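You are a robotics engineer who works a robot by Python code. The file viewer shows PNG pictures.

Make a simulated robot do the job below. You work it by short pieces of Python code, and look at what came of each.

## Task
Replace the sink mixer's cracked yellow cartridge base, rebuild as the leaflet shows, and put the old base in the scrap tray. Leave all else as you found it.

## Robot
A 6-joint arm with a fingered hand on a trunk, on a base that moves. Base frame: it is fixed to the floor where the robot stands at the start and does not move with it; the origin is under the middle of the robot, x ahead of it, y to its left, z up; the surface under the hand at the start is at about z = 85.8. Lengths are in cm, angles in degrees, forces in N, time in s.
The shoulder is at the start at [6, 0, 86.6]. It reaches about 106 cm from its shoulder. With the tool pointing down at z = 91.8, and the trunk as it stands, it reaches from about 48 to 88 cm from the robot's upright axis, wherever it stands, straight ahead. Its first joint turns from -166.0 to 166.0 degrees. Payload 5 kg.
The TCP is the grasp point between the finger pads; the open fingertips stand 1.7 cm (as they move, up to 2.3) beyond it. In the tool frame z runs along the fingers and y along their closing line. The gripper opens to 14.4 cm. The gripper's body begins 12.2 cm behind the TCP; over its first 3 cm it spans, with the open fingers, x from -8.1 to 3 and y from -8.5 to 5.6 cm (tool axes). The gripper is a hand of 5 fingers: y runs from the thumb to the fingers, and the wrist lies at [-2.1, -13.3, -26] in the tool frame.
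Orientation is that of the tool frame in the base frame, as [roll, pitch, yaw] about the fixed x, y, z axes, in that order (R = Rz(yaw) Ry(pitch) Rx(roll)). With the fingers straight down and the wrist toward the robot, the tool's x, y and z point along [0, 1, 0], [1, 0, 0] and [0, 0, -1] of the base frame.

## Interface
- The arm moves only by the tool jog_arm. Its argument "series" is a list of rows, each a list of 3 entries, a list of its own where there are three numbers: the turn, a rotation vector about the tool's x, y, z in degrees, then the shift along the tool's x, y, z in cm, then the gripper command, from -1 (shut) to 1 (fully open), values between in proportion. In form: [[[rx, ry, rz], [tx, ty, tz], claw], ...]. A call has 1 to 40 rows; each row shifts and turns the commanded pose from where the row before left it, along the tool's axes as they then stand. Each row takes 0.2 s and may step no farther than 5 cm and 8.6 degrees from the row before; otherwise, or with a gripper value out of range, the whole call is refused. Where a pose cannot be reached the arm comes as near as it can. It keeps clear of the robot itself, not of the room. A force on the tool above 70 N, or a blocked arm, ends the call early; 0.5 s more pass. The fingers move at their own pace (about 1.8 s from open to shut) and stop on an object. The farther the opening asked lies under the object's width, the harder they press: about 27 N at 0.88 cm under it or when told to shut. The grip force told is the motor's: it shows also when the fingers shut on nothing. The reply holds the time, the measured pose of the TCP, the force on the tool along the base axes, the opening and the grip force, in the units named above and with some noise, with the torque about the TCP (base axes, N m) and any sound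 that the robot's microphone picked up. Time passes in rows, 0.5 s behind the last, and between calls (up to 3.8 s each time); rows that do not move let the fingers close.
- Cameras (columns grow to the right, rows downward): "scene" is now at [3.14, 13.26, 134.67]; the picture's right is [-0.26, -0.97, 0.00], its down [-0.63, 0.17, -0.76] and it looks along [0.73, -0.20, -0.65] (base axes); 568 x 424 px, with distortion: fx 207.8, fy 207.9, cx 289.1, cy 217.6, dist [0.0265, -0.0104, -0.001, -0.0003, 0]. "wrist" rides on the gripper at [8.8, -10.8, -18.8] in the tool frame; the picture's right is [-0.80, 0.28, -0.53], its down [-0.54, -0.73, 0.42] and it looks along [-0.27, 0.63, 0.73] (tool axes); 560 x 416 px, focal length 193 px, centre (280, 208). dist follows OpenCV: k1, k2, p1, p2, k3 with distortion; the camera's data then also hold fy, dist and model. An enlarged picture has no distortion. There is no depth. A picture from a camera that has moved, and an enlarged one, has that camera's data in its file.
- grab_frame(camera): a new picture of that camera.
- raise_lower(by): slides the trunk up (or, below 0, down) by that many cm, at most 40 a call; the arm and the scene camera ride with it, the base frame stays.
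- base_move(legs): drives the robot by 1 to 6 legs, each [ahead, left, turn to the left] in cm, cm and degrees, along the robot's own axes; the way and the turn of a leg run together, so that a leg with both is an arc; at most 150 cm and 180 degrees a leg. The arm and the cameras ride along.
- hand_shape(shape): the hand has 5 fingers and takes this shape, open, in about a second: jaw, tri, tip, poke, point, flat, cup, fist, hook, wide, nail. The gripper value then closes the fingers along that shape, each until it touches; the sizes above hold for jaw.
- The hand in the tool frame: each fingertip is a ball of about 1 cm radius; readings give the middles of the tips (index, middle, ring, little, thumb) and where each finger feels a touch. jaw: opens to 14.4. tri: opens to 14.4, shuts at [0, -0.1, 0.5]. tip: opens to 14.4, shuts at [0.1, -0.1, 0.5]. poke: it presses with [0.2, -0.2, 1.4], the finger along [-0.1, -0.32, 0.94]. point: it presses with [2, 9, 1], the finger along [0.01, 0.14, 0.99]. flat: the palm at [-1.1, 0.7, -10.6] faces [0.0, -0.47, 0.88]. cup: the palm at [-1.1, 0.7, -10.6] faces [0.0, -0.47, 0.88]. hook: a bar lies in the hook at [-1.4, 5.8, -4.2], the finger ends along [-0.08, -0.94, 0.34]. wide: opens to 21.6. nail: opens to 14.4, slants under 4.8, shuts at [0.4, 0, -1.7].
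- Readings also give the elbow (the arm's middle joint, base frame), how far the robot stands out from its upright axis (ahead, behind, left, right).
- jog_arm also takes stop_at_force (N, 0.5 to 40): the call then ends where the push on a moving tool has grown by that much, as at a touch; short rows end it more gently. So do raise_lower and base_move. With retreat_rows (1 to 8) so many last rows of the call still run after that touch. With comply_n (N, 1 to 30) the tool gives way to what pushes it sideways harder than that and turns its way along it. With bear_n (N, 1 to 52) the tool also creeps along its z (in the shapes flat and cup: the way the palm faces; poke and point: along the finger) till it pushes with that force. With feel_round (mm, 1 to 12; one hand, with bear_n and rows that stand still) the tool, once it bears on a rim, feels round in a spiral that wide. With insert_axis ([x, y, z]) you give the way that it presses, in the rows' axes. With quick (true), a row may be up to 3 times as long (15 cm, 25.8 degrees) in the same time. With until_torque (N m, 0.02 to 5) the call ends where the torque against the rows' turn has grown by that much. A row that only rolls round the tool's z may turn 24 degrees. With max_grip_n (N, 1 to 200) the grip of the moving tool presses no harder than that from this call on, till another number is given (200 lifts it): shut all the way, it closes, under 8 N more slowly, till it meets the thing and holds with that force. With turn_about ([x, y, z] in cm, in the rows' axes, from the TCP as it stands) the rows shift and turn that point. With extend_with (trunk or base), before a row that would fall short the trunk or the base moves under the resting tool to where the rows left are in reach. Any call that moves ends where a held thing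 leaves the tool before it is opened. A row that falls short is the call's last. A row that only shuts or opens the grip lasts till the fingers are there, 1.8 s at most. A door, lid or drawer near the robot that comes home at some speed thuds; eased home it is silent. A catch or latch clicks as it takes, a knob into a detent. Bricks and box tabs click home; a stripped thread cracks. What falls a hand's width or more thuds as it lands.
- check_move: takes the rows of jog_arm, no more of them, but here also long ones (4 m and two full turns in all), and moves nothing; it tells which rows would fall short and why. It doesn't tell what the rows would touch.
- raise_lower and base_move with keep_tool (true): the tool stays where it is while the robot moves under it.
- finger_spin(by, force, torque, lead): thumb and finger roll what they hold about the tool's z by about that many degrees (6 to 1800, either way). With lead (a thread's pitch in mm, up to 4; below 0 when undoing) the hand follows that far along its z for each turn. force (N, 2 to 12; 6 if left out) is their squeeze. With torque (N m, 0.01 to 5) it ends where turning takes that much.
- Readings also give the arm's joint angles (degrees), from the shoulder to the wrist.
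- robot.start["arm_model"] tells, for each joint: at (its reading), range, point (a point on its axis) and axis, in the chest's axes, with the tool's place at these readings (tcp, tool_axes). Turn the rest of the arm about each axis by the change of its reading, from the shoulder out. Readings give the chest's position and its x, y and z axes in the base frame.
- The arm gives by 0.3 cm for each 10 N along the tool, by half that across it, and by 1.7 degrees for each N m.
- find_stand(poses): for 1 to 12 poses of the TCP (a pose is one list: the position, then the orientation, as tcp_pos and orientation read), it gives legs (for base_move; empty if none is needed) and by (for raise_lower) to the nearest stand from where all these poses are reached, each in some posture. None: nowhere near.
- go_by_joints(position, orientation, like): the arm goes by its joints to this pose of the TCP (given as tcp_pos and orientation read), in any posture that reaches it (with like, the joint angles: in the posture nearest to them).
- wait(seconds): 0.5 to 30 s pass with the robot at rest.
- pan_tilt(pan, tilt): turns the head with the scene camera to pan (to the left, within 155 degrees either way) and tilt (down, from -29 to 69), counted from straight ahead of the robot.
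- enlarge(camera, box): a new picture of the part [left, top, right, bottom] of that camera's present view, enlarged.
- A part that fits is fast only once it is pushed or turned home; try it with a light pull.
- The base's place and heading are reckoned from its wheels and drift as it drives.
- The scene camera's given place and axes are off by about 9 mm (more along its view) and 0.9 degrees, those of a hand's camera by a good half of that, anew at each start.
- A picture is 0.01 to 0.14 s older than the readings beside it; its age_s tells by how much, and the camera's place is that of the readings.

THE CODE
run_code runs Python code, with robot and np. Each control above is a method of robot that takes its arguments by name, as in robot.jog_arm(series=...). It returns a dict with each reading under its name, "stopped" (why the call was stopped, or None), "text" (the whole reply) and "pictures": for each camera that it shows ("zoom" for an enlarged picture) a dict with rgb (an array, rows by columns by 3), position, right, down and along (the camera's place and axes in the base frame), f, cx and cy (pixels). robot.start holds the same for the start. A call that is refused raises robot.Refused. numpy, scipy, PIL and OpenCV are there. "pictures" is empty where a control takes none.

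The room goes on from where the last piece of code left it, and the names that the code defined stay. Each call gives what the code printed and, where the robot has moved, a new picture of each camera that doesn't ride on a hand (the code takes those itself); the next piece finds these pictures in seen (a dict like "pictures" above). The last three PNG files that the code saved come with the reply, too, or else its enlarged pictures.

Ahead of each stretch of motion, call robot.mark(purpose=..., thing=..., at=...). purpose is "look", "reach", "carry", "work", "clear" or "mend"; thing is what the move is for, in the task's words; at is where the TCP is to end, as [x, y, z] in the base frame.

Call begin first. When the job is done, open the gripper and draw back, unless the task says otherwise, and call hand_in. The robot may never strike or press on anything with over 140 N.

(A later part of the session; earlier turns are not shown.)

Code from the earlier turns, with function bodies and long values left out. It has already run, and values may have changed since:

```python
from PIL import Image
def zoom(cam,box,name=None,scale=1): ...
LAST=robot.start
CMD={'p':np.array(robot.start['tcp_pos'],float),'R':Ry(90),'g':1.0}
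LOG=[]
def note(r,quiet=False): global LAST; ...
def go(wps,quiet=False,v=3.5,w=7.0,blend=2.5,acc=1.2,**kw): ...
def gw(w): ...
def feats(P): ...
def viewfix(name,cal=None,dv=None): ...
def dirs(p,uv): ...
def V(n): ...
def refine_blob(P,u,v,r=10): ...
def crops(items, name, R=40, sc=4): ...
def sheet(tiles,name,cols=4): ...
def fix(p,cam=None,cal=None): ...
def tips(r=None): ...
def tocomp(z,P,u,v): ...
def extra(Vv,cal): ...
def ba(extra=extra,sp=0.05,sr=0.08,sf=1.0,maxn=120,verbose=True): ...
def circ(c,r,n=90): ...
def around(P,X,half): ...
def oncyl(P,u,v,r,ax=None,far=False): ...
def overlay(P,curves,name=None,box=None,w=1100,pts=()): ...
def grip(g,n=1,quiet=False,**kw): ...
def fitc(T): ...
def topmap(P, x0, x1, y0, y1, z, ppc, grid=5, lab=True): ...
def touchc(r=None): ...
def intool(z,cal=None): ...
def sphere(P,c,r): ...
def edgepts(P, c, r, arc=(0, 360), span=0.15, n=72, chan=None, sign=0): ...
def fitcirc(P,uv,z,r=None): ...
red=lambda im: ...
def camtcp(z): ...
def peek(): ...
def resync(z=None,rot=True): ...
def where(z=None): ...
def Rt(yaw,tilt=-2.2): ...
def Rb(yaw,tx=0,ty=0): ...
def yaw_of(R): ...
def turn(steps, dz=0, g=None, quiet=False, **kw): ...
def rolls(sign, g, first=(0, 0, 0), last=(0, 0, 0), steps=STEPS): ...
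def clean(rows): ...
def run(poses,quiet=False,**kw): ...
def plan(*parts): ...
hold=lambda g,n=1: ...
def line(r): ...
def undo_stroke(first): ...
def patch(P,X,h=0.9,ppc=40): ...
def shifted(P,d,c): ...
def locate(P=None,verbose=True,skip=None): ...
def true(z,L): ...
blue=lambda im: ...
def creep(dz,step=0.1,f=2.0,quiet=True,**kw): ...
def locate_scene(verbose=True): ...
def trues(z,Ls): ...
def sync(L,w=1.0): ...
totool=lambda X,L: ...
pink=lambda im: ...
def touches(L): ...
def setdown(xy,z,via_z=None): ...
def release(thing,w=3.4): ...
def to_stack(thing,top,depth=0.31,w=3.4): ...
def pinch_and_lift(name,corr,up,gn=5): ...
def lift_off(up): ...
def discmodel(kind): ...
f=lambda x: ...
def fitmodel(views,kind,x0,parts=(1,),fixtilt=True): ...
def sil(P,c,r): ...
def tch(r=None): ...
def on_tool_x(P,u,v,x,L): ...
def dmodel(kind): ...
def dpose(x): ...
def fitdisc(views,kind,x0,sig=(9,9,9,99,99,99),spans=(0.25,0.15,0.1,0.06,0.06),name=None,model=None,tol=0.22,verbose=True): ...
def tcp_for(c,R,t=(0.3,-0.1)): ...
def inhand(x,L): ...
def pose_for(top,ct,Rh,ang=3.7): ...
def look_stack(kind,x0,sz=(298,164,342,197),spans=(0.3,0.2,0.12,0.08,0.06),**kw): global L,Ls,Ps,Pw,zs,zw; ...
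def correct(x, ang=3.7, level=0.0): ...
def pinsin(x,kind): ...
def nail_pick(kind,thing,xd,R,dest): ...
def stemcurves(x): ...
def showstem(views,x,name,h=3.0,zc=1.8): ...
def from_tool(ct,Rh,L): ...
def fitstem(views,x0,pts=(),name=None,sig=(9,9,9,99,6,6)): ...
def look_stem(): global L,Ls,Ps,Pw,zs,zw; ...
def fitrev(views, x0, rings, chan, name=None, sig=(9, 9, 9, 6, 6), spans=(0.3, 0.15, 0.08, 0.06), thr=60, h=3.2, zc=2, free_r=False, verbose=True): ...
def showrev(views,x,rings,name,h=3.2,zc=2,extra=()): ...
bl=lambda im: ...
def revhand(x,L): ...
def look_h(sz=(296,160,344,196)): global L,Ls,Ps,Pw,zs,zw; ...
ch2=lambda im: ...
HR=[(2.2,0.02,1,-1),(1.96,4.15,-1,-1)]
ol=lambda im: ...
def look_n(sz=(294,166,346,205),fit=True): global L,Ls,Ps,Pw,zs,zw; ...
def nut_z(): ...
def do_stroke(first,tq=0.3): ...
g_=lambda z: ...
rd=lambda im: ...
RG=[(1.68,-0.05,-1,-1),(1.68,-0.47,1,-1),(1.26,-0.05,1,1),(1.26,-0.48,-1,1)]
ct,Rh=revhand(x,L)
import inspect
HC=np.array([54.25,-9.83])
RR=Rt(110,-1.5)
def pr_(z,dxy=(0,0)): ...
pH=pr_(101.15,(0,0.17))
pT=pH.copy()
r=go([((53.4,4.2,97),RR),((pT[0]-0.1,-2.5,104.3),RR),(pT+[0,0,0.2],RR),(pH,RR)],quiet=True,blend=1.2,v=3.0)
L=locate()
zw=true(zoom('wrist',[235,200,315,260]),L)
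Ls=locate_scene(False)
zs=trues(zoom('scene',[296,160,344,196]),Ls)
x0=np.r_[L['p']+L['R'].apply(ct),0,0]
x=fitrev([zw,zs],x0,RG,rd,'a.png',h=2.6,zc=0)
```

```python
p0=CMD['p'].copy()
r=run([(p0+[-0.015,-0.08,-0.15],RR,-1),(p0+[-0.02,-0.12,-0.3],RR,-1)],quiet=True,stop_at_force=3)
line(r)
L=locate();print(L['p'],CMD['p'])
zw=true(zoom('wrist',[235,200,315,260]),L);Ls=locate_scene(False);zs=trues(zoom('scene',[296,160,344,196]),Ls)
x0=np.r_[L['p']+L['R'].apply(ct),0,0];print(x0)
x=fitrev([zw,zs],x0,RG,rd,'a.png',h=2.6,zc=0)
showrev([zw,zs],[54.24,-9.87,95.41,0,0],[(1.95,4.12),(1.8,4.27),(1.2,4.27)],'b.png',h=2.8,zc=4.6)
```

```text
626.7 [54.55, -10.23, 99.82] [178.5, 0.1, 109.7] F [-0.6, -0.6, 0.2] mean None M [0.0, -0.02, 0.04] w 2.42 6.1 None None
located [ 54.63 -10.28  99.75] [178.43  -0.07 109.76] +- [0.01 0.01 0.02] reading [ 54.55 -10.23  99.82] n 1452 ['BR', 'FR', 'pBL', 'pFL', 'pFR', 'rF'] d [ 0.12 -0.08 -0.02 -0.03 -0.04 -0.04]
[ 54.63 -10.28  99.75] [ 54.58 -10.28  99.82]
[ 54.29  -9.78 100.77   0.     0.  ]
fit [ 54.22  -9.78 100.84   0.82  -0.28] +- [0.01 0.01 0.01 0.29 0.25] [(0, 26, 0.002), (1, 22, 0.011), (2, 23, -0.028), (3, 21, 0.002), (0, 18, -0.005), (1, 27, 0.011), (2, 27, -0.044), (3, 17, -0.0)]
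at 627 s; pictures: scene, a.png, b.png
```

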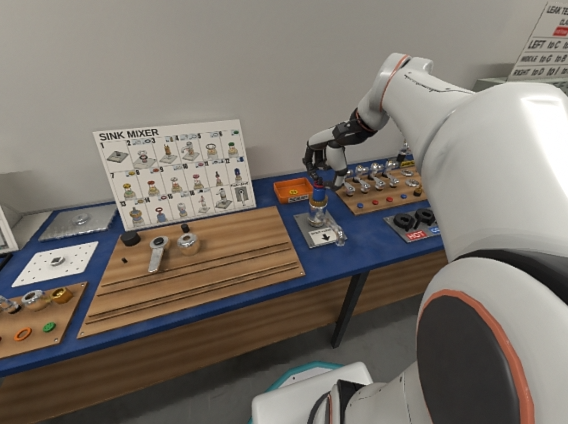

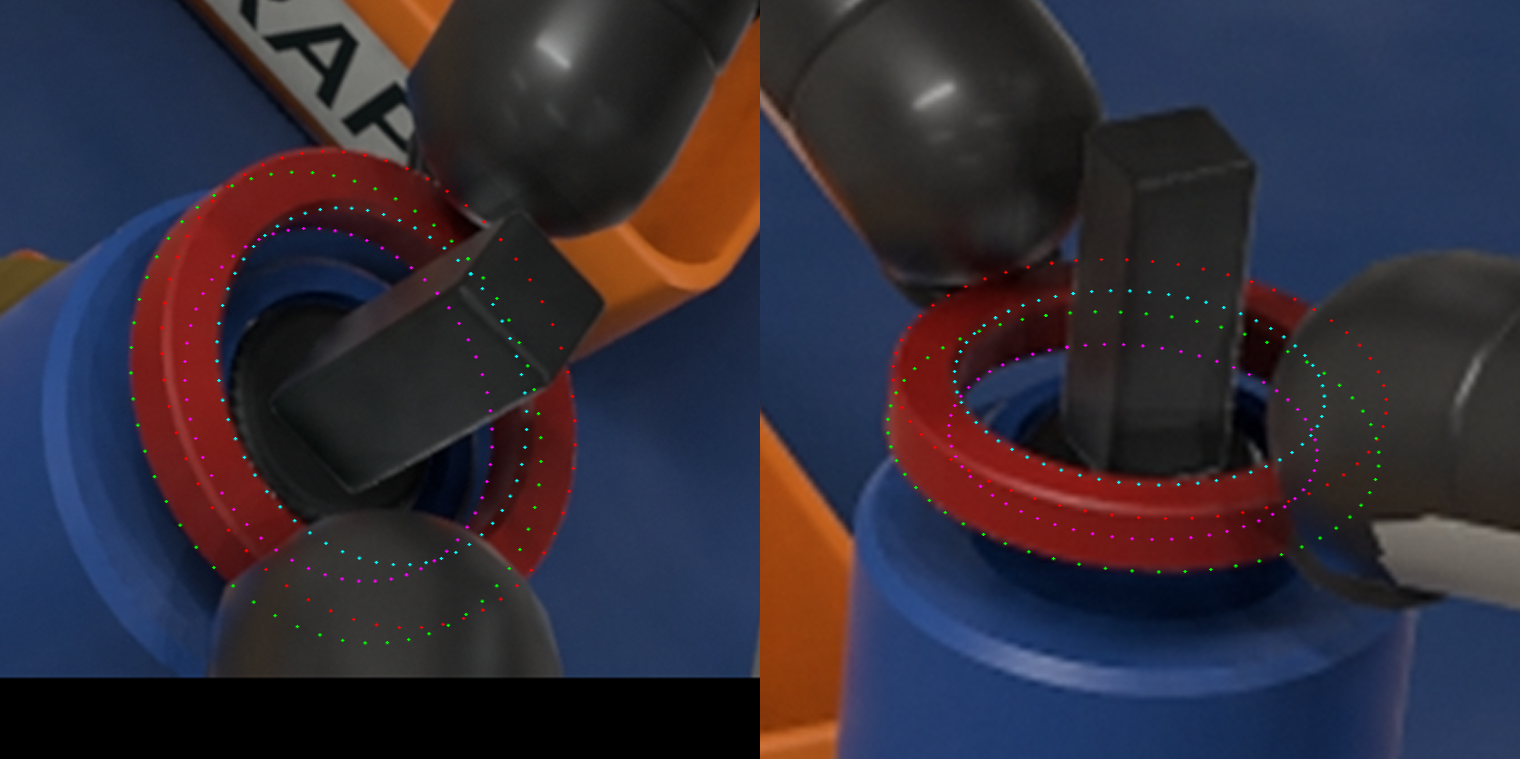

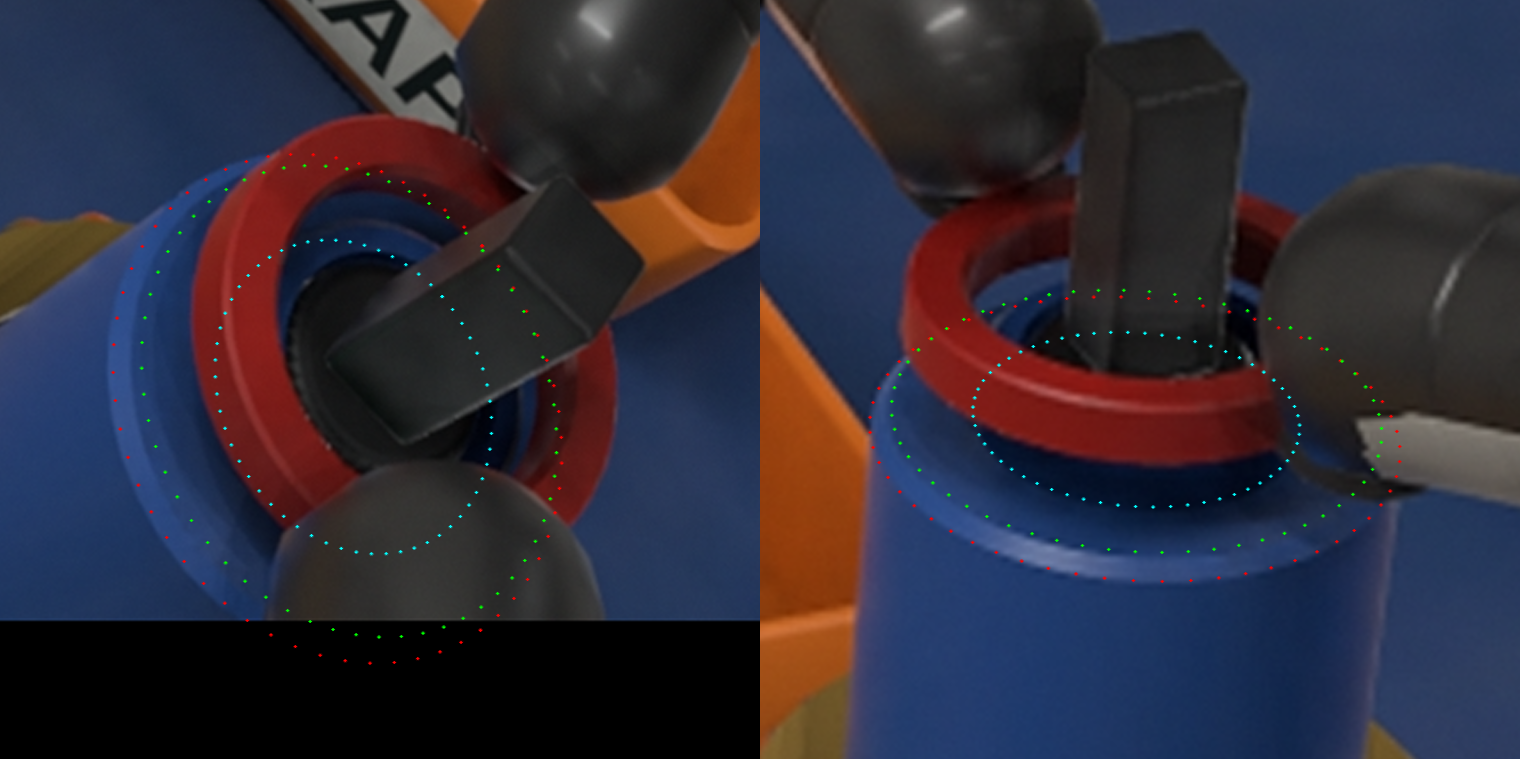

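```python
p0=CMD['p'].copy()
r=run([(p0+[0.015,-0.06,-0.08],RR,-1),(p0+[0.02,-0.07,-0.25],RR,-1),(p0+[0.02,-0.07,-0.45],RR,-1),(p0+[0.02,-0.07,-0.62],RR,-1)],quiet=True,stop_at_force=2.5)
line(r);tch()
L=locate();print(L['p'],CMD['p'])
zw=true(zoom('wrist',[235,200,315,260]),L);Ls=locate_scene(False);zs=trues(zoom('scene',[296,160,344,196]),Ls)
x0=np.r_[L['p']+L['R'].apply(ct),0,0];print(x0)
x=fitrev([zw,zs],x0,RG,rd,'a.png',h=2.6,zc=0)
```

```text
627.8 [54.53, -10.48, 99.32] [178.5, 0.1, 109.7] F [0.8, 0.7, -0.6] mean None M [0.0, 0.02, 0.01] w 2.42 5.6 None None
['fingertips: [[0.34, 2.07, -1.55], [-1.14, -0.36, -8.27], [-3.63, -0.71, -9.24], [-5.21, -0.78, -9.99], [0.34, -2.59, -1.78]]', 'touch: [[0.75, 1.56, -0.57], -, -, -, [0.49, -1.8, -0.85]]']
located [ 54.64 -10.41  99.16] [178.41  -0.07 109.75] +- [0.01 0.01 0.02] reading [ 54.53 -10.48  99.32] n 1353 ['BR', 'FR', 'pBL', 'pFL', 'pFR', 'rF'] d [ 0.08 -0.14 -0.07 -0.02 -0.01 -0.  ]
[ 54.64 -10.41  99.16] [ 54.6  -10.35  99.2 ]
[ 54.29  -9.91 100.19   0.     0.  ]
fit [ 54.21  -9.88 100.27   0.57   0.22] +- [0.01 0.01 0.01 0.33 0.3 ] [(0, 25, 0.004), (1, 22, 0.011), (2, 23, -0.022), (3, 14, 0.076), (0, 18, -0.007), (1, 27, 0.019), (2, 28, -0.01), (3, 11, 0.016)]
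at 628 s; pictures: scene, a.png
```

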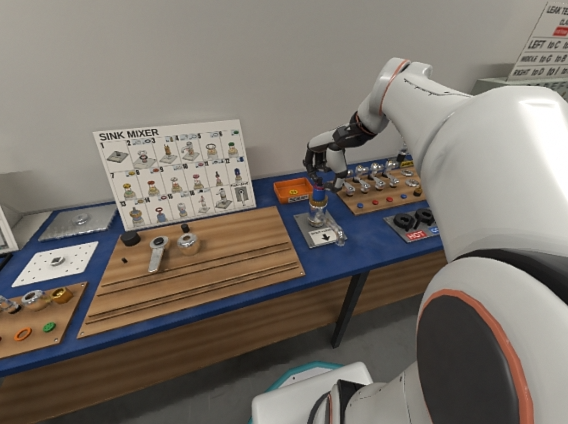

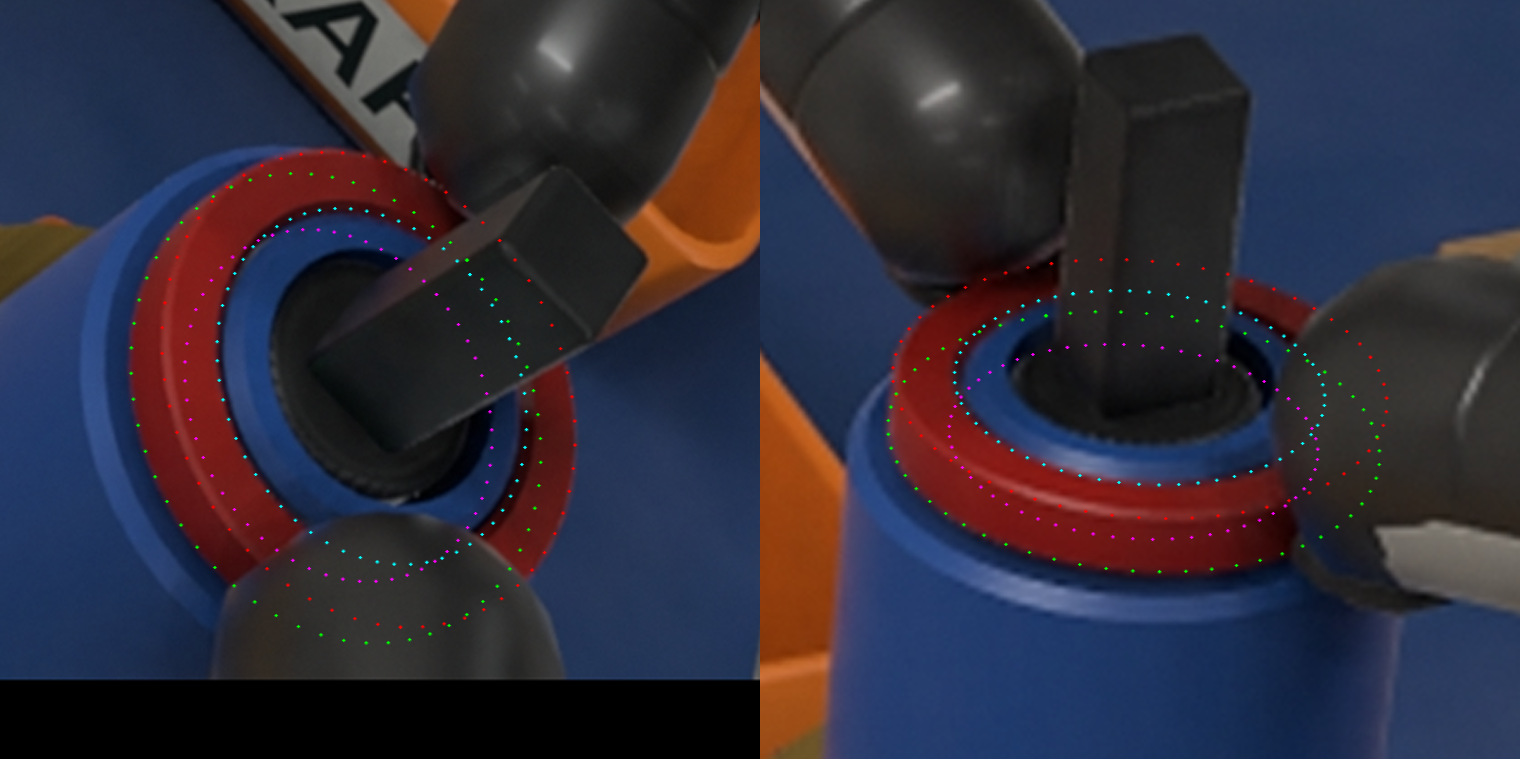

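```python
r=creep(-0.3,step=0.1,f=2.5)
robot.mark(purpose='clear',thing='red ring',at=[54.6,-10.4,104.5])
r=grip(gw(4.0),quiet=True);line(r);tch()
L=locate();print(L['p'],CMD['p'])
zw=true(zoom('wrist',[235,200,315,260]),L);Ls=locate_scene(False);zs=trues(zoom('scene',[296,160,344,196]),Ls)
x=fitrev([zw,zs],[54.23,-9.86,100.2,0,0],RG,rd,'a.png',h=2.6,zc=0)
```

```text
STOPPED: stopped in row 2: the force on the tool changed by as much as was asked; the commanded pose now lies on the row's line, as far along as the tool got
628.8 [54.53, -10.47, 99.3] [178.4, 0.1, 109.7] F [-0.1, 0.8, 1.4] mean None M [0.02, 0.0, 0.01] w 2.39 6.1 None stopped in row 2: the force on the tool changed by as much as was asked; the commanded pose now lies on the row's line, as far along as the tool got
630.4 [54.64, -10.4, 99.18] [178.5, 0.1, 109.7] F [0.6, 1.2, -0.3] mean [0.03, 0.08, 0.42] M [-0.04, 0.02, 0.01] w 3.93 0.1 None None
['fingertips: [[0.22, 3.06, -1.56], [-1.21, -0.5, -6.7], [-3.54, -1.01, -7.96], [-5.15, -1.25, -8.79], [0.27, -3.18, -1.8]]']
located [ 54.66 -10.45  99.09] [178.46  -0.07 109.76] +- [0.01 0.01 0.02] reading [ 54.64 -10.4   99.18] n 1260 ['BR', 'FR', 'pBL', 'pFL', 'pFR', 'rF'] d [ 0.14  0.   -0.09 -0.04 -0.04  0.07]
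[ 54.66 -10.45  99.09] [ 54.6  -10.35  99.18]
fit [ 54.21  -9.87 100.24  -0.42   0.02] +- [0.01 0.01 0.01 0.29 0.26] [(0, 25, 0.003), (1, 27, 0.022), (2, 33, -0.009), (3, 14, 0.069), (0, 25, -0.007), (1, 33, 0.028), (2, 33, -0.012), (3, 11, 0.052)]
at 630 s; pictures: scene, a.png
```

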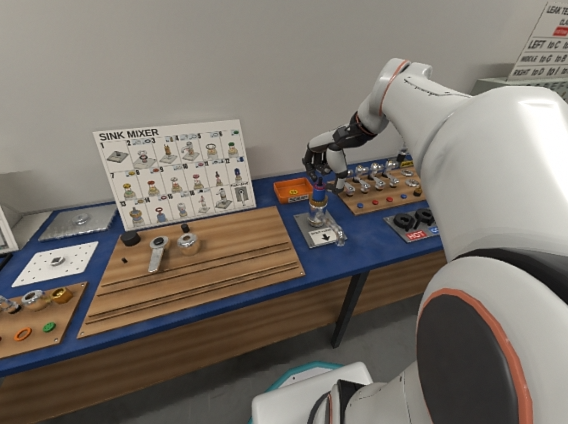

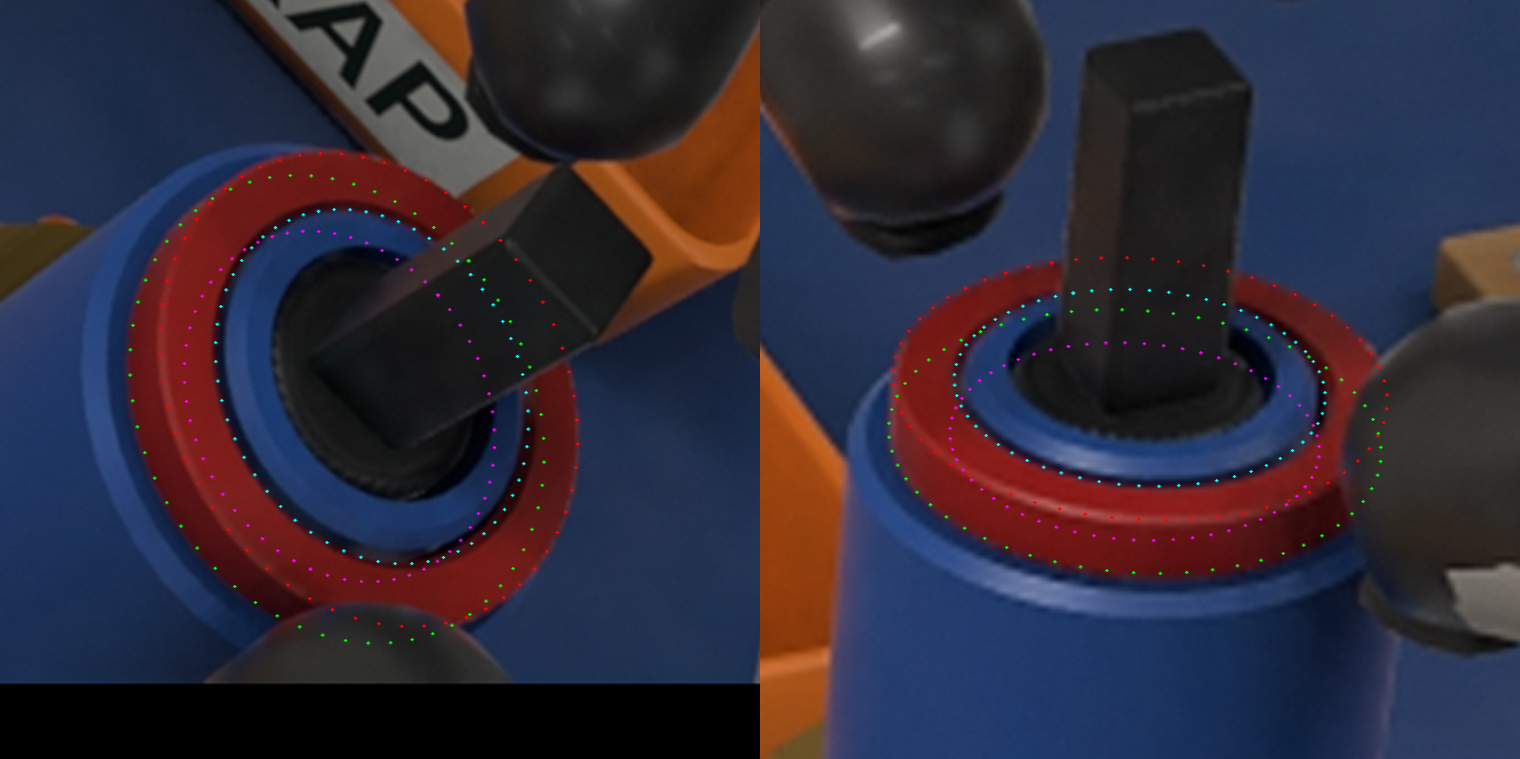

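```python
for r_ in LOG[:26]:
    print(r_['clock'],r_['tcp_pos'],r_['orientation'],'F',r_['ft_force'],r_.get('mean force'),'w',r_['grip_width'],r_['grip_force'],r_.get('heard'),[l for l in r_['text'].split('\n') if 'sound' in l or 'heard' in l or 'pop' in l],str(r_['stopped'])[:40])
zd=trues(zoom('scene',[140,205,215,275],'a.png',1.8),Ls)
```

```text
0.9 [49.17, 22.2, 106.66] [180.0, 0.1, 89.9] F [-0.3, 0.8, -0.3] None w 14.25 0.0 None [] None
3.6 [51.49, 6.83, 109.95] [-179.9, 0.0, 122.1] F [0.0, -0.2, 0.2] None w 10.09 0.1 None [] None
6.2 [53.67, -10.06, 109.48] [-179.8, -0.1, 159.7] F [0.0, 0.0, 0.1] None w 7.57 0.1 None [] None
7.7 [53.82, -9.82, 102.93] [-179.7, -0.2, 159.7] F [-0.5, -0.3, 0.7] None w 6.4 0.0 None [] None
9.8 [53.8, -9.84, 102.96] [-179.8, 0.0, 159.7] F [0.5, 1.7, 0.3] [0.02, 0.47, 0.27] w 4.27 19.9 None [] None
12.1 [53.81, -9.87, 106.62] [180.0, 0.0, 160.2] F [0.3, 0.0, -1.5] None w 4.15 20.0 pop ['heard: pop'] None
17.1 [55.32, 37.88, 88.29] [180.0, 0.0, 160.2] F [0.6, -0.5, -1.1] None w 4.0 20.0 None [] None
18.9 [55.34, 37.78, 87.93] [-179.9, 0.0, 160.2] F [0.0, 0.6, 0.0] None w 4.0 19.7 None [] stopped in row 6: the force on the tool 
20.6 [55.36, 37.77, 87.92] [180.0, 0.0, 160.2] F [-0.5, 0.2, 1.0] [-0.05, 0.12, -0.25] w 6.34 0.0 None [] None
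25.8 [53.83, -9.86, 106.57] [-179.7, 0.0, 122.1] F [-0.3, 0.2, -0.1] None w 7.38 0.0 None [] None
27.5 [53.91, -9.82, 99.1] [-179.7, 0.0, 122.1] F [-0.2, -1.0, -0.3] None w 6.87 0.0 None [] None
29.6 [54.08, -9.82, 99.14] [-179.8, 0.0, 122.1] F [0.7, 1.0, 0.3] [0.53, 0.49, -0.16] w 4.53 14.9 None [] None
33.5 [53.93, -9.89, 107.24] [-179.7, 0.0, 122.1] F [-0.9, 0.1, -0.9] None w 4.48 15.2 pop ['heard: pop'] None
37.9 [52.52, 29.54, 89.31] [-179.7, 0.1, 122.1] F [0.3, 0.1, -0.8] None w 4.49 15.5 None [] None
40.2 [52.57, 29.33, 88.71] [-179.7, 0.0, 122.1] F [0.3, 0.7, 0.1] None w 4.47 15.3 None [] stopped in row 9: the force on the tool 
41.8 [52.58, 29.33, 88.71] [-179.7, 0.1, 122.1] F [-0.5, 0.8, -0.6] [0.16, 0.19, 0.29] w 6.26 0.1 None [] None
46.1 [54.12, -9.98, 105.68] [-179.7, 0.0, 122.1] F [-0.7, 0.2, -0.8] None w 4.59 0.0 None [] None
47.4 [54.05, -9.63, 100.77] [179.6, -0.1, 122.3] F [0.6, -0.2, -0.4] None w 3.8 0.1 None [] None
48.7 [54.0, -9.76, 101.06] [179.6, 0.1, 122.0] F [-0.8, 0.0, 2.2] [-0.16, 0.05, 0.65] w 2.46 7.4 None [] None
51.4 [54.09, -9.87, 100.79] [177.8, 0.2, 122.1] F [-1.1, -1.2, 3.0] [-0.14, 0.01, 1.67] w 2.59 6.7 None [] None
53.6 [54.0, -10.04, 105.01] [177.8, 0.0, 122.1] F [0.3, -0.5, 0.1] None w 2.02 3.9 None [] None
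55.6 [54.01, -10.03, 105.0] [177.8, -0.1, 122.1] F [1.0, 0.7, 0.6] [0.1, 0.03, 0.12] w 1.88 3.7 None [] None
58.9 [52.52, 5.11, 88.54] [169.7, 0.0, 122.1] F [0.0, -0.1, 0.2] None w 1.7 7.8 None [] None
60.9 [52.55, 5.1, 87.93] [169.7, -0.1, 122.1] F [-1.2, -0.6, 1.4] None w 1.7 8.2 None [] stopped in row 7: the force on the tool 
62.6 [52.7, 5.18, 88.23] [169.7, 0.0, 122.0] F [1.1, 0.5, 5.2] [0.79, 0.11, 2.86] w 4.71 0.0 None [] None
64.0 [52.53, 5.23, 92.9] [174.7, 0.2, 117.7] F [0.0, 0.2, -0.3] None w 5.01 0.2 None [] None
at 630 s; pictures: a.png
```

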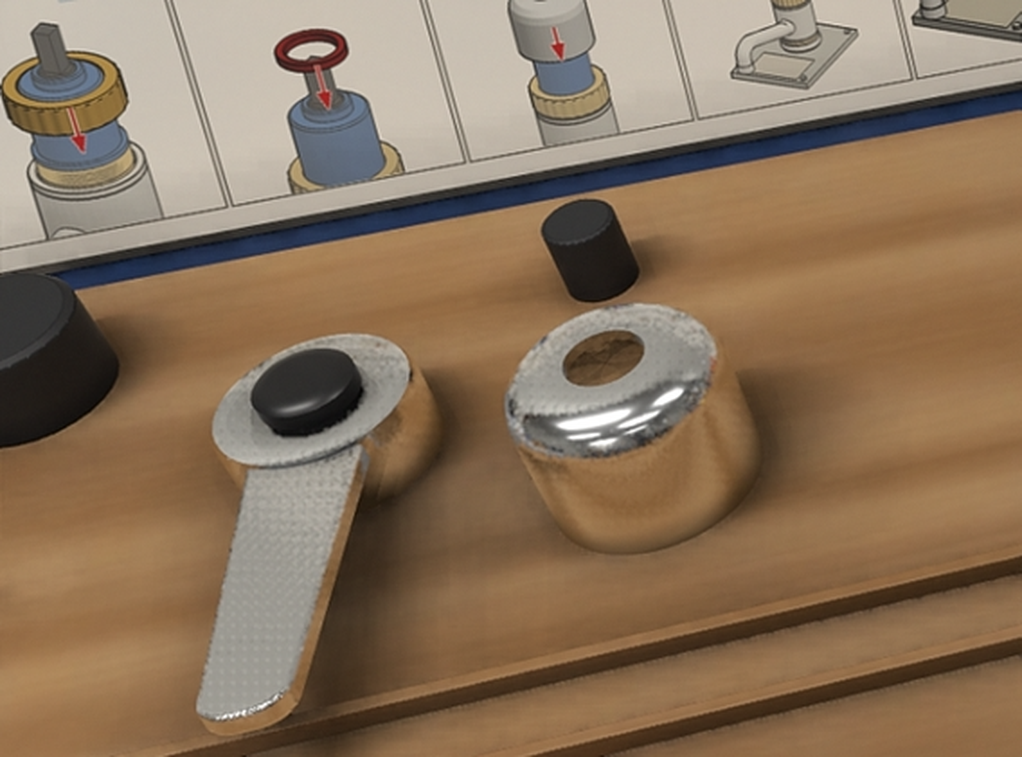

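```python
zd=trues(zoom('scene',[168,226,204,259]),Ls)
showrev([zd],[52.6,29.3,85.85,0,0],[(2.7,0.0),(2.7,3.7),(1.1,4.75)],'a.png',h=3.8,zc=2.6)
print(zd['position'])
```

```text
[  6.24  11.85 132.45]
at 630 s; pictures: a.png
```

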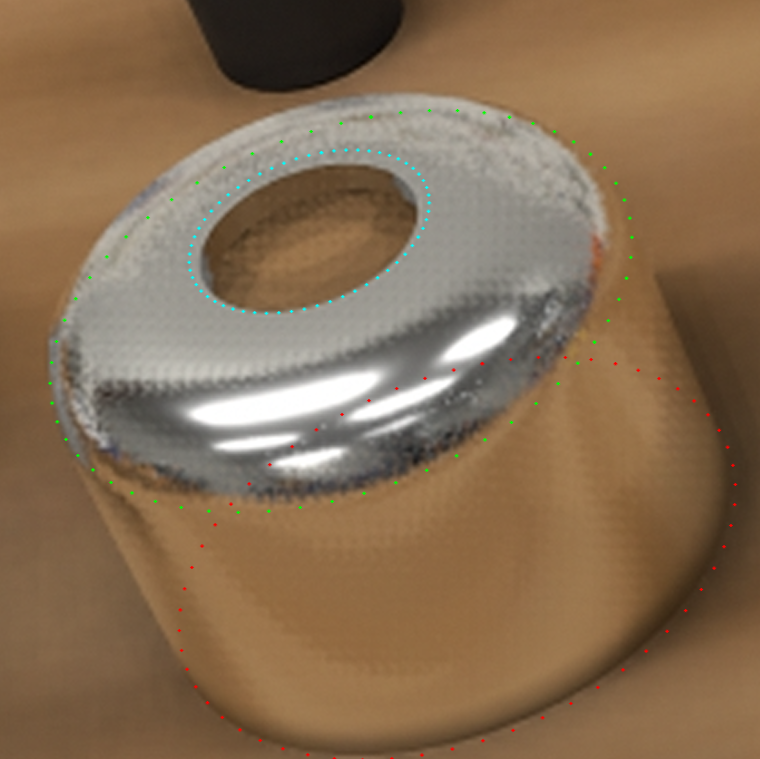

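```python
CMD['p']=L['p'].copy()
RD=Rt(122,-2.2)
robot.mark(purpose='clear',thing='red ring',at=[54.2,-7.5,107.0])
r=go([((54.66,-10.45,104.2),RR,gw(6)),((54.2,-7.5,107.0),Rt(114,-1.8),gw(8))],quiet=True,blend=1.5);line(r)
DC=np.array([52.62,29.33])
pG=np.r_[tcp_for(DC,RD,(0.03,-0.03)),88.8]
robot.mark(purpose='reach',thing='chrome dome',at=[float(v) for v in pG])
r=robot.hand_shape(shape='tri');note(r,True);CMD['g']=1;line(r)
r=go([((53.2,12,104),RD,gw(9.5)),((pG[0],pG[1]-0.2,98.0),RD,gw(7)),((pG[0],pG[1]-0.2,93.0),RD,gw(6.8))],quiet=True,blend=3,v=4);line(r);tch()
L=locate();print(L['p'],CMD['p'],pG)
zw=true(zoom('wrist',[225,205,315,272]),L);Ls=locate_scene(False);zs=trues(zoom('scene',[160,215,212,262]),Ls)
showrev([zw,zs],[DC[0],DC[1],85.85,0,0],[(2.63,0.0),(2.63,3.7),(1.0,4.65)],'a.png',h=4.5,zc=3.6)
```

```text
632.1 [53.9, -7.39, 107.13] [178.0, 0.2, 114.1] F [0.1, -1.1, -0.2] mean None M [-0.06, -0.03, -0.03] w 7.51 0.1 None None
633.0 [53.88, -7.43, 107.12] [178.0, 0.1, 114.1] F [-0.6, 0.4, -0.2] mean None M [0.02, -0.01, 0.0] w 13.36 0.0 None None
637.1 [52.51, 29.3, 93.04] [178.0, 0.1, 121.8] F [-0.5, -0.6, 0.6] mean None M [-0.01, -0.03, 0.02] w 6.7 0.0 None None
['fingertips: [[1.19, 4.45, 0.59], [-1.27, 4.42, 0.6], [-3.54, -1.01, -7.96], [-5.15, -1.25, -8.79], [-0.03, -4.48, 0.35]]']
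located [52.62 29.41 92.97] [178.02  -0.02 121.84] +- [0.02 0.03 0.03] reading [52.51 29.3  93.04] n 932 ['BR'] d [-0.04  0.1   0.02 -0.08  0.05  0.1 ]
[52.62 29.41 92.97] [52.66 29.12 93.  ] [52.66 29.32 88.8 ]
at 637 s; pictures: scene, a.png
```

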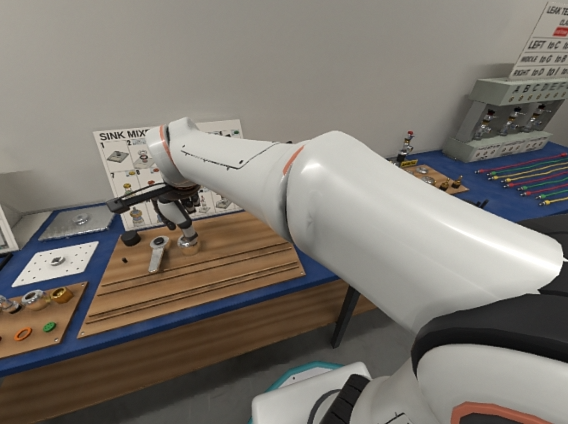

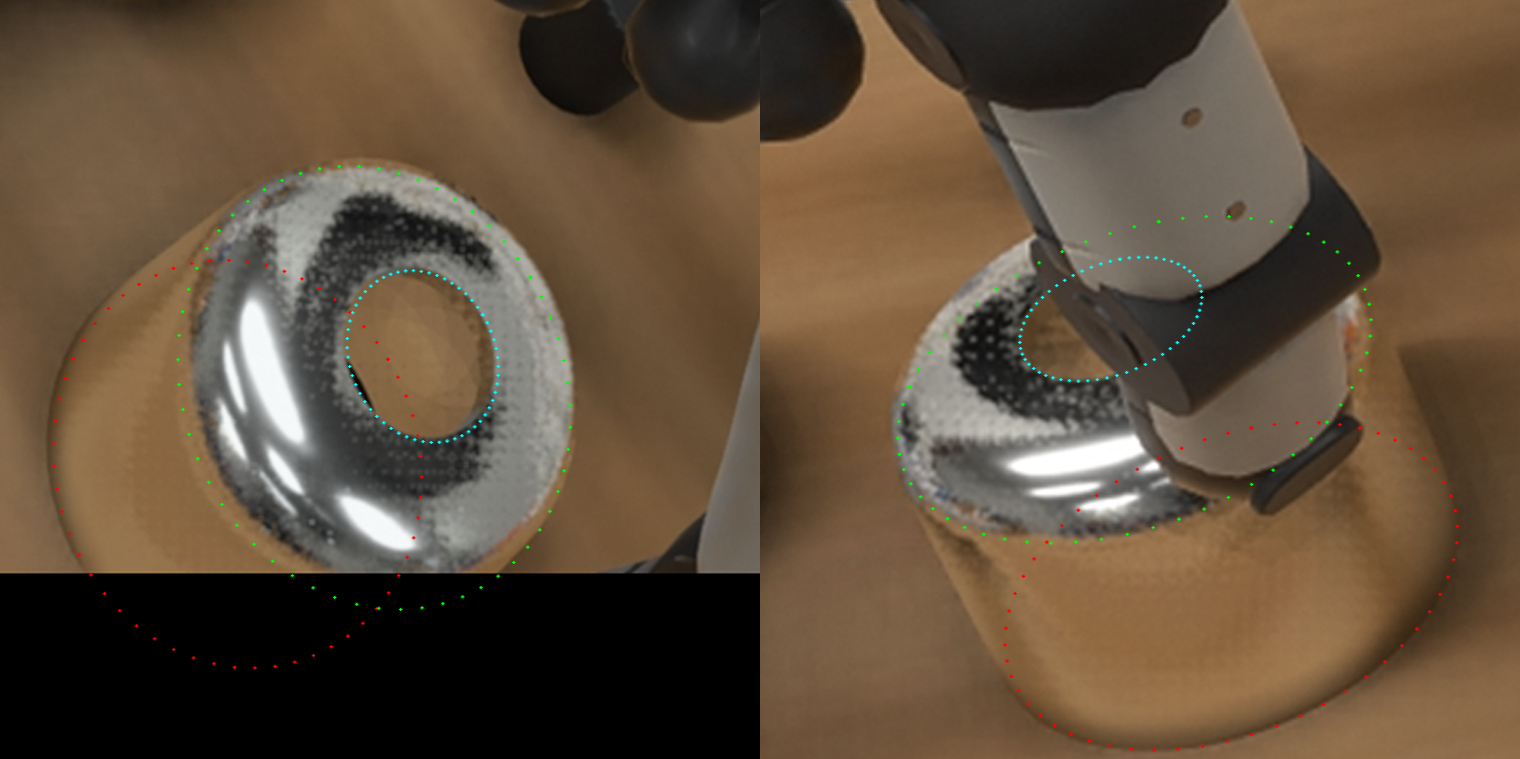

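```python
CMD['p']=L['p'].copy()
r=go([(pG+[0,0,0.05],RD,gw(6.2))],quiet=True,v=2.0,stop_at_force=6);line(r)
r=grip(-1,quiet=True,max_grip_n=22);line(r);tch()
L=locate();print(L['p'],CMD['p'])
zw=true(zoom('wrist',[225,195,315,262]),L);Ls=locate_scene(False);zs=trues(zoom('scene',[160,215,212,262]),Ls)
showrev([zw,zs],[DC[0],DC[1],85.85,0,0],[(2.63,0.0),(2.63,3.7),(1.0,4.65)],'a.png',h=4.5,zc=3.0)
```

```text
639.3 [52.58, 29.27, 89.12] [178.0, 0.1, 121.8] F [-0.2, 0.3, -1.5] mean None M [0.02, 0.01, -0.02] w 6.27 0.1 None None
640.4 [52.58, 29.27, 89.12] [178.0, 0.1, 121.8] F [-0.2, 0.1, -0.5] mean [-0.01, 0.31, -0.08] M [0.02, 0.0, 0.02] w 4.51 22.0 None None
['fingertips: [[1.3, 3.1, 0.7], [-1.2, 3.14, 0.58], [-3.55, -1.02, -7.96], [-4.97, -1.18, -8.82], [-0.01, -3.62, 0.41]]', 'touch: [[0.99, 2.32, 0.58], [-0.99, 2.28, 0.47], -, -, [0.0, -2.8, 0.43]]']
located [52.68 29.24 89.01] [178.06   0.   121.79] +- [0.02 0.03 0.02] reading [52.58 29.27 89.12] n 998 ['BR'] d [ 0.01  0.11 -0.08 -0.    0.03  0.06]
[52.68 29.24 89.01] [52.66 29.32 88.85]
at 640 s; pictures: scene, a.png
```

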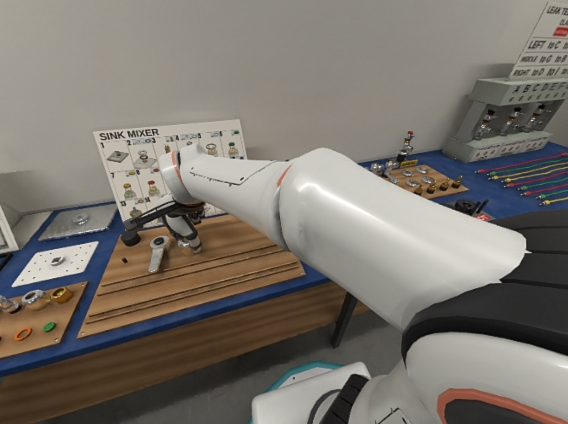

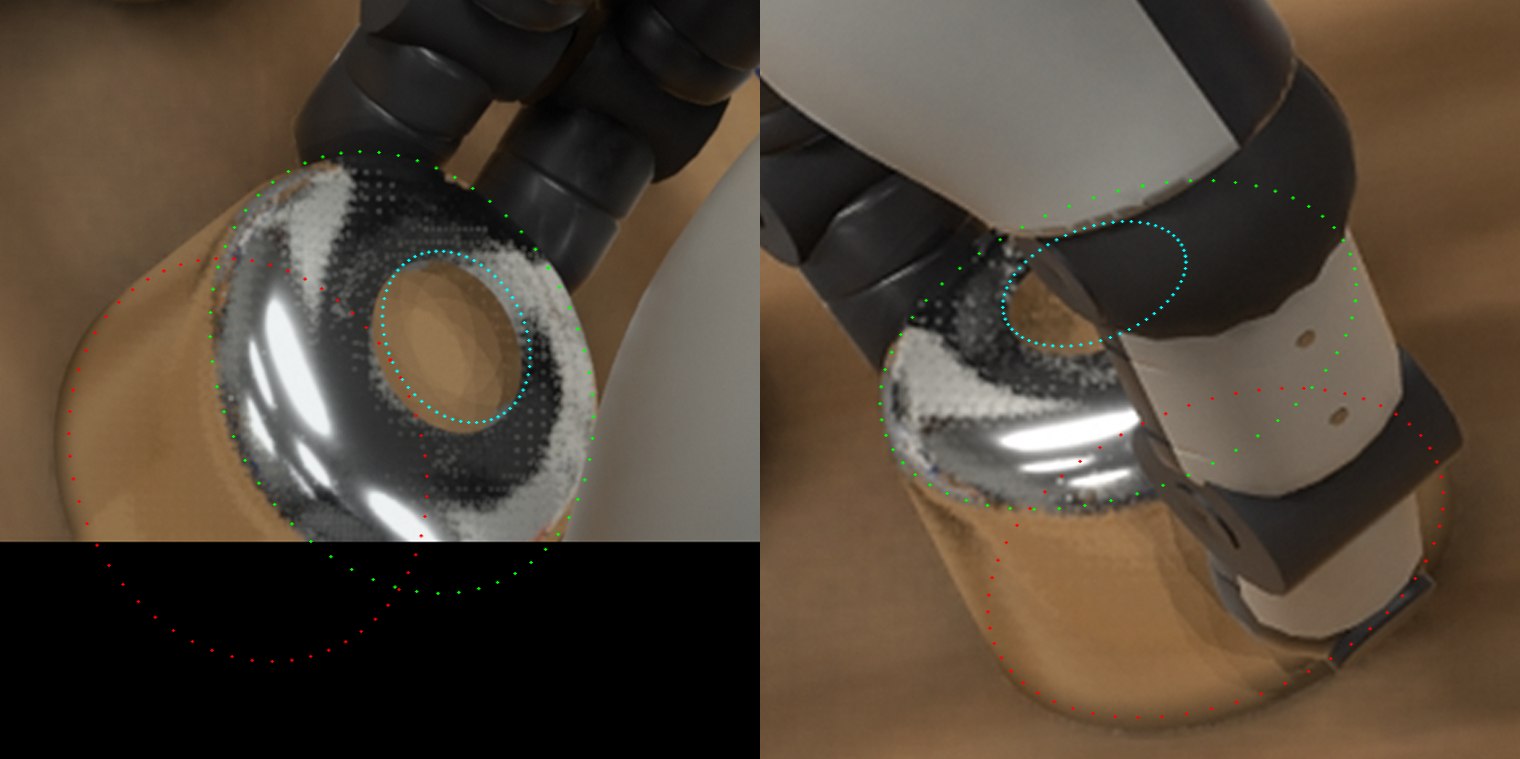

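```python
cb=totool([52.50,29.27,85.85],L);print(cb)
CMD['p']=L['p'].copy()
AX=np.array([54.23,-9.86])
def pd_(z,dxy=(0,0)): return np.r_[AX+np.array(dxy),z]-RD.apply(cb)
pH=pd_(100.7,(0,0.2));pT=pd_(104.0,(0,0.2))
robot.mark(purpose='carry',thing='chrome dome',at=[float(v) for v in pd_(96.15)])
r=go([((52.7,29.2,95),RD),((53.6,5,107.3),RD),((pT[0],-4,107.6),RD),(pT+[0,0,0.3],RD),(pH,RD)],quiet=True,blend=1.8,v=3.8);line(r);tch()
L=locate();print(L['p'],CMD['p'])
zw=true(zoom('wrist',[215,190,325,272]),L);Ls=locate_scene(False);zs=trues(zoom('scene',[290,156,350,201]),Ls)
x0=np.r_[L['p']+L['R'].apply(cb),0,0];print(x0)
DG=[(2.66,0.0),(2.66,3.7),(1.0,4.65)]
showrev([zw,zs],x0,DG,'a.png',h=4.2,zc=2.0)
```

```text
[ 0.12 -0.24  3.15]
644.8 [54.41, -9.75, 103.87] [177.9, -0.1, 121.8] F [0.0, 1.0, 0.0] mean None M [0.02, 0.01, -0.01] w 4.21 21.9 None None
['fingertips: [[1.3, 3.1, 0.7], [-1.28, 3.05, 0.48], [-3.58, -0.57, -9.33], [-5.22, -0.87, -10.1], [-0.05, -3.49, 0.34]]', 'touch: [[1.09, 2.43, 0.62], [-0.97, 2.42, 0.44], -, -, [0.03, -2.71, 0.46]]']
located [ 54.5   -9.83 103.78] [177.99  -0.04 121.8 ] +- [0.02 0.01 0.02] reading [ 54.41  -9.75 103.87] n 2783 ['BR', 'FR', 'pBL', 'pFL', 'pFR', 'rF'] d [ 0.05 -0.14  0.08 -0.03 -0.08 -0.01]
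[ 54.5   -9.83 103.78] [ 54.39  -9.7  103.86]
[ 54.33  -9.79 100.62   0.     0.  ]
at 645 s; pictures: scene, a.png
```

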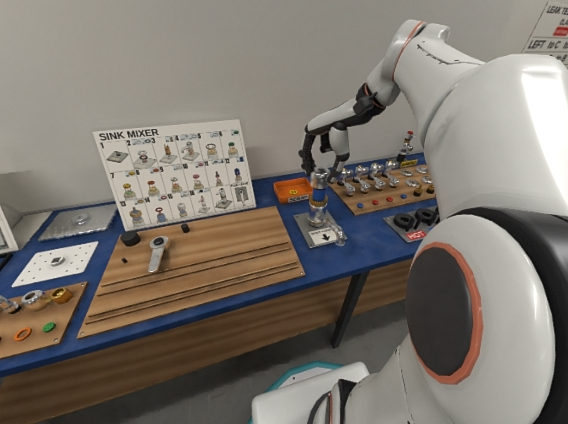

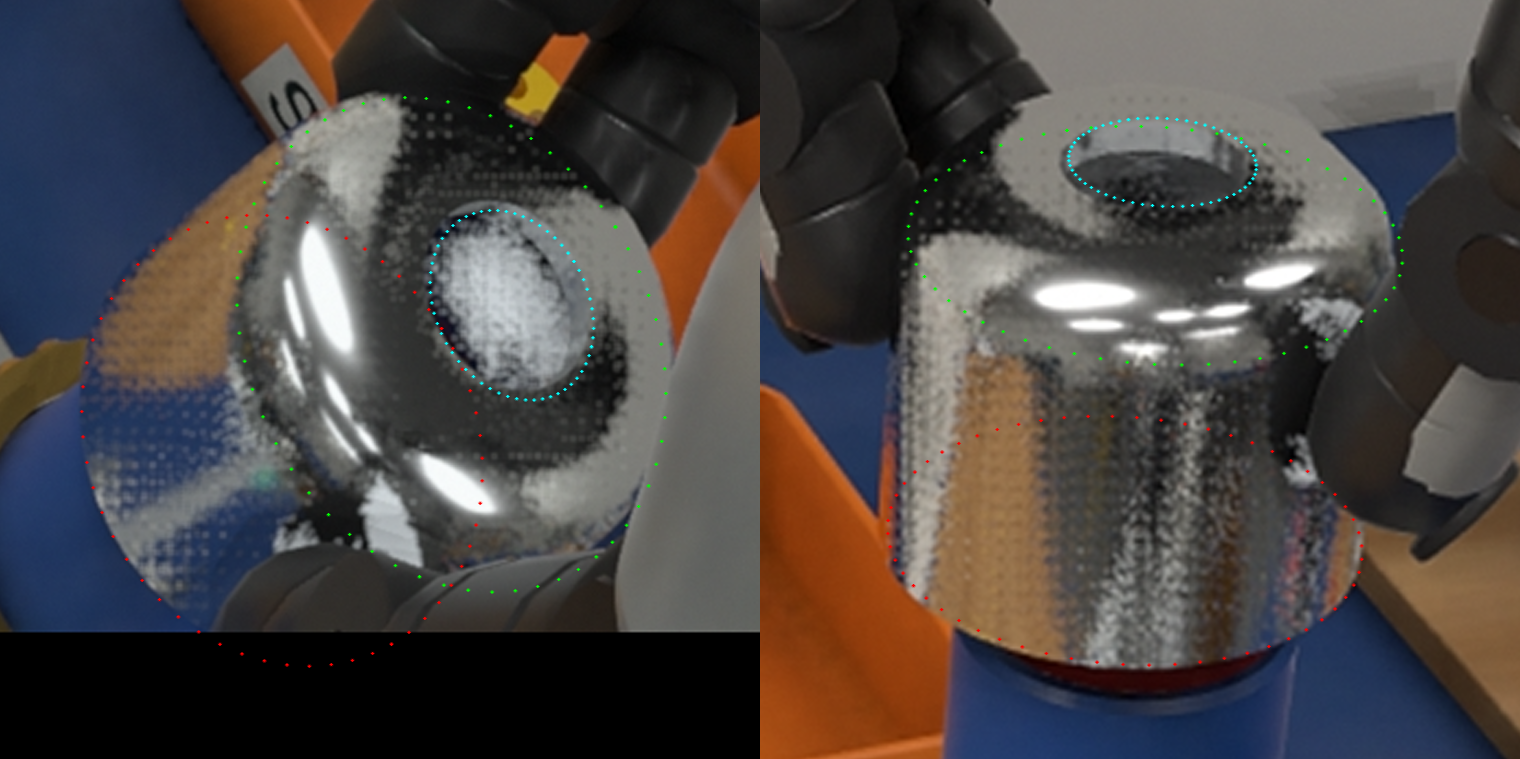

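```python
cb=totool([54.33,-9.77,100.62],L)
p0=CMD['p'].copy();d=np.array([-0.10,-0.09,0])
ps=[(p0+d*0.7+[0,0,-0.2],RD,-1),(p0+d+[0,0,-0.55],RD,-1)]+[(p0+d+[0,0,-0.55-0.45*i],RD,-1) for i in range(1,8)]
r=run(ps,quiet=True,stop_at_force=4);line(r);tch()
L=locate();print(L['p'],CMD['p'])
zw=true(zoom('wrist',[215,190,325,272]),L);Ls=locate_scene(False);zs=trues(zoom('scene',[290,166,350,211]),Ls)
x0=np.r_[L['p']+L['R'].apply(cb),0,0];print(x0)
showrev([zw,zs],x0,DG,'a.png',h=4.2,zc=2.0)
```

```text
647.0 [54.27, -9.74, 100.27] [178.1, 0.0, 121.8] F [-0.2, 0.7, -0.3] mean None M [0.01, 0.03, 0.03] w 4.21 21.9 None None
['fingertips: [[1.3, 3.1, 0.7], [-1.28, 3.05, 0.48], [-3.58, -0.57, -9.33], [-5.22, -0.87, -10.1], [-0.05, -3.49, 0.34]]', 'touch: [[1.02, 2.3, 0.66], [-0.97, 2.41, 0.44], -, -, [0.05, -2.71, 0.51]]']
located [ 54.29  -9.83 100.16] [177.99  -0.01 121.79] +- [0.01 0.01 0.02] reading [ 54.27  -9.74 100.27] n 2440 ['BR', 'FR', 'pBL', 'pFL', 'pFR', 'rF'] d [ 0.12 -0.05 -0.06  0.   -0.04 -0.01]
[ 54.29  -9.83 100.16] [ 54.29  -9.79 100.16]
[54.11 -9.77 97.    0.    0.  ]
at 647 s; pictures: scene, a.png
```

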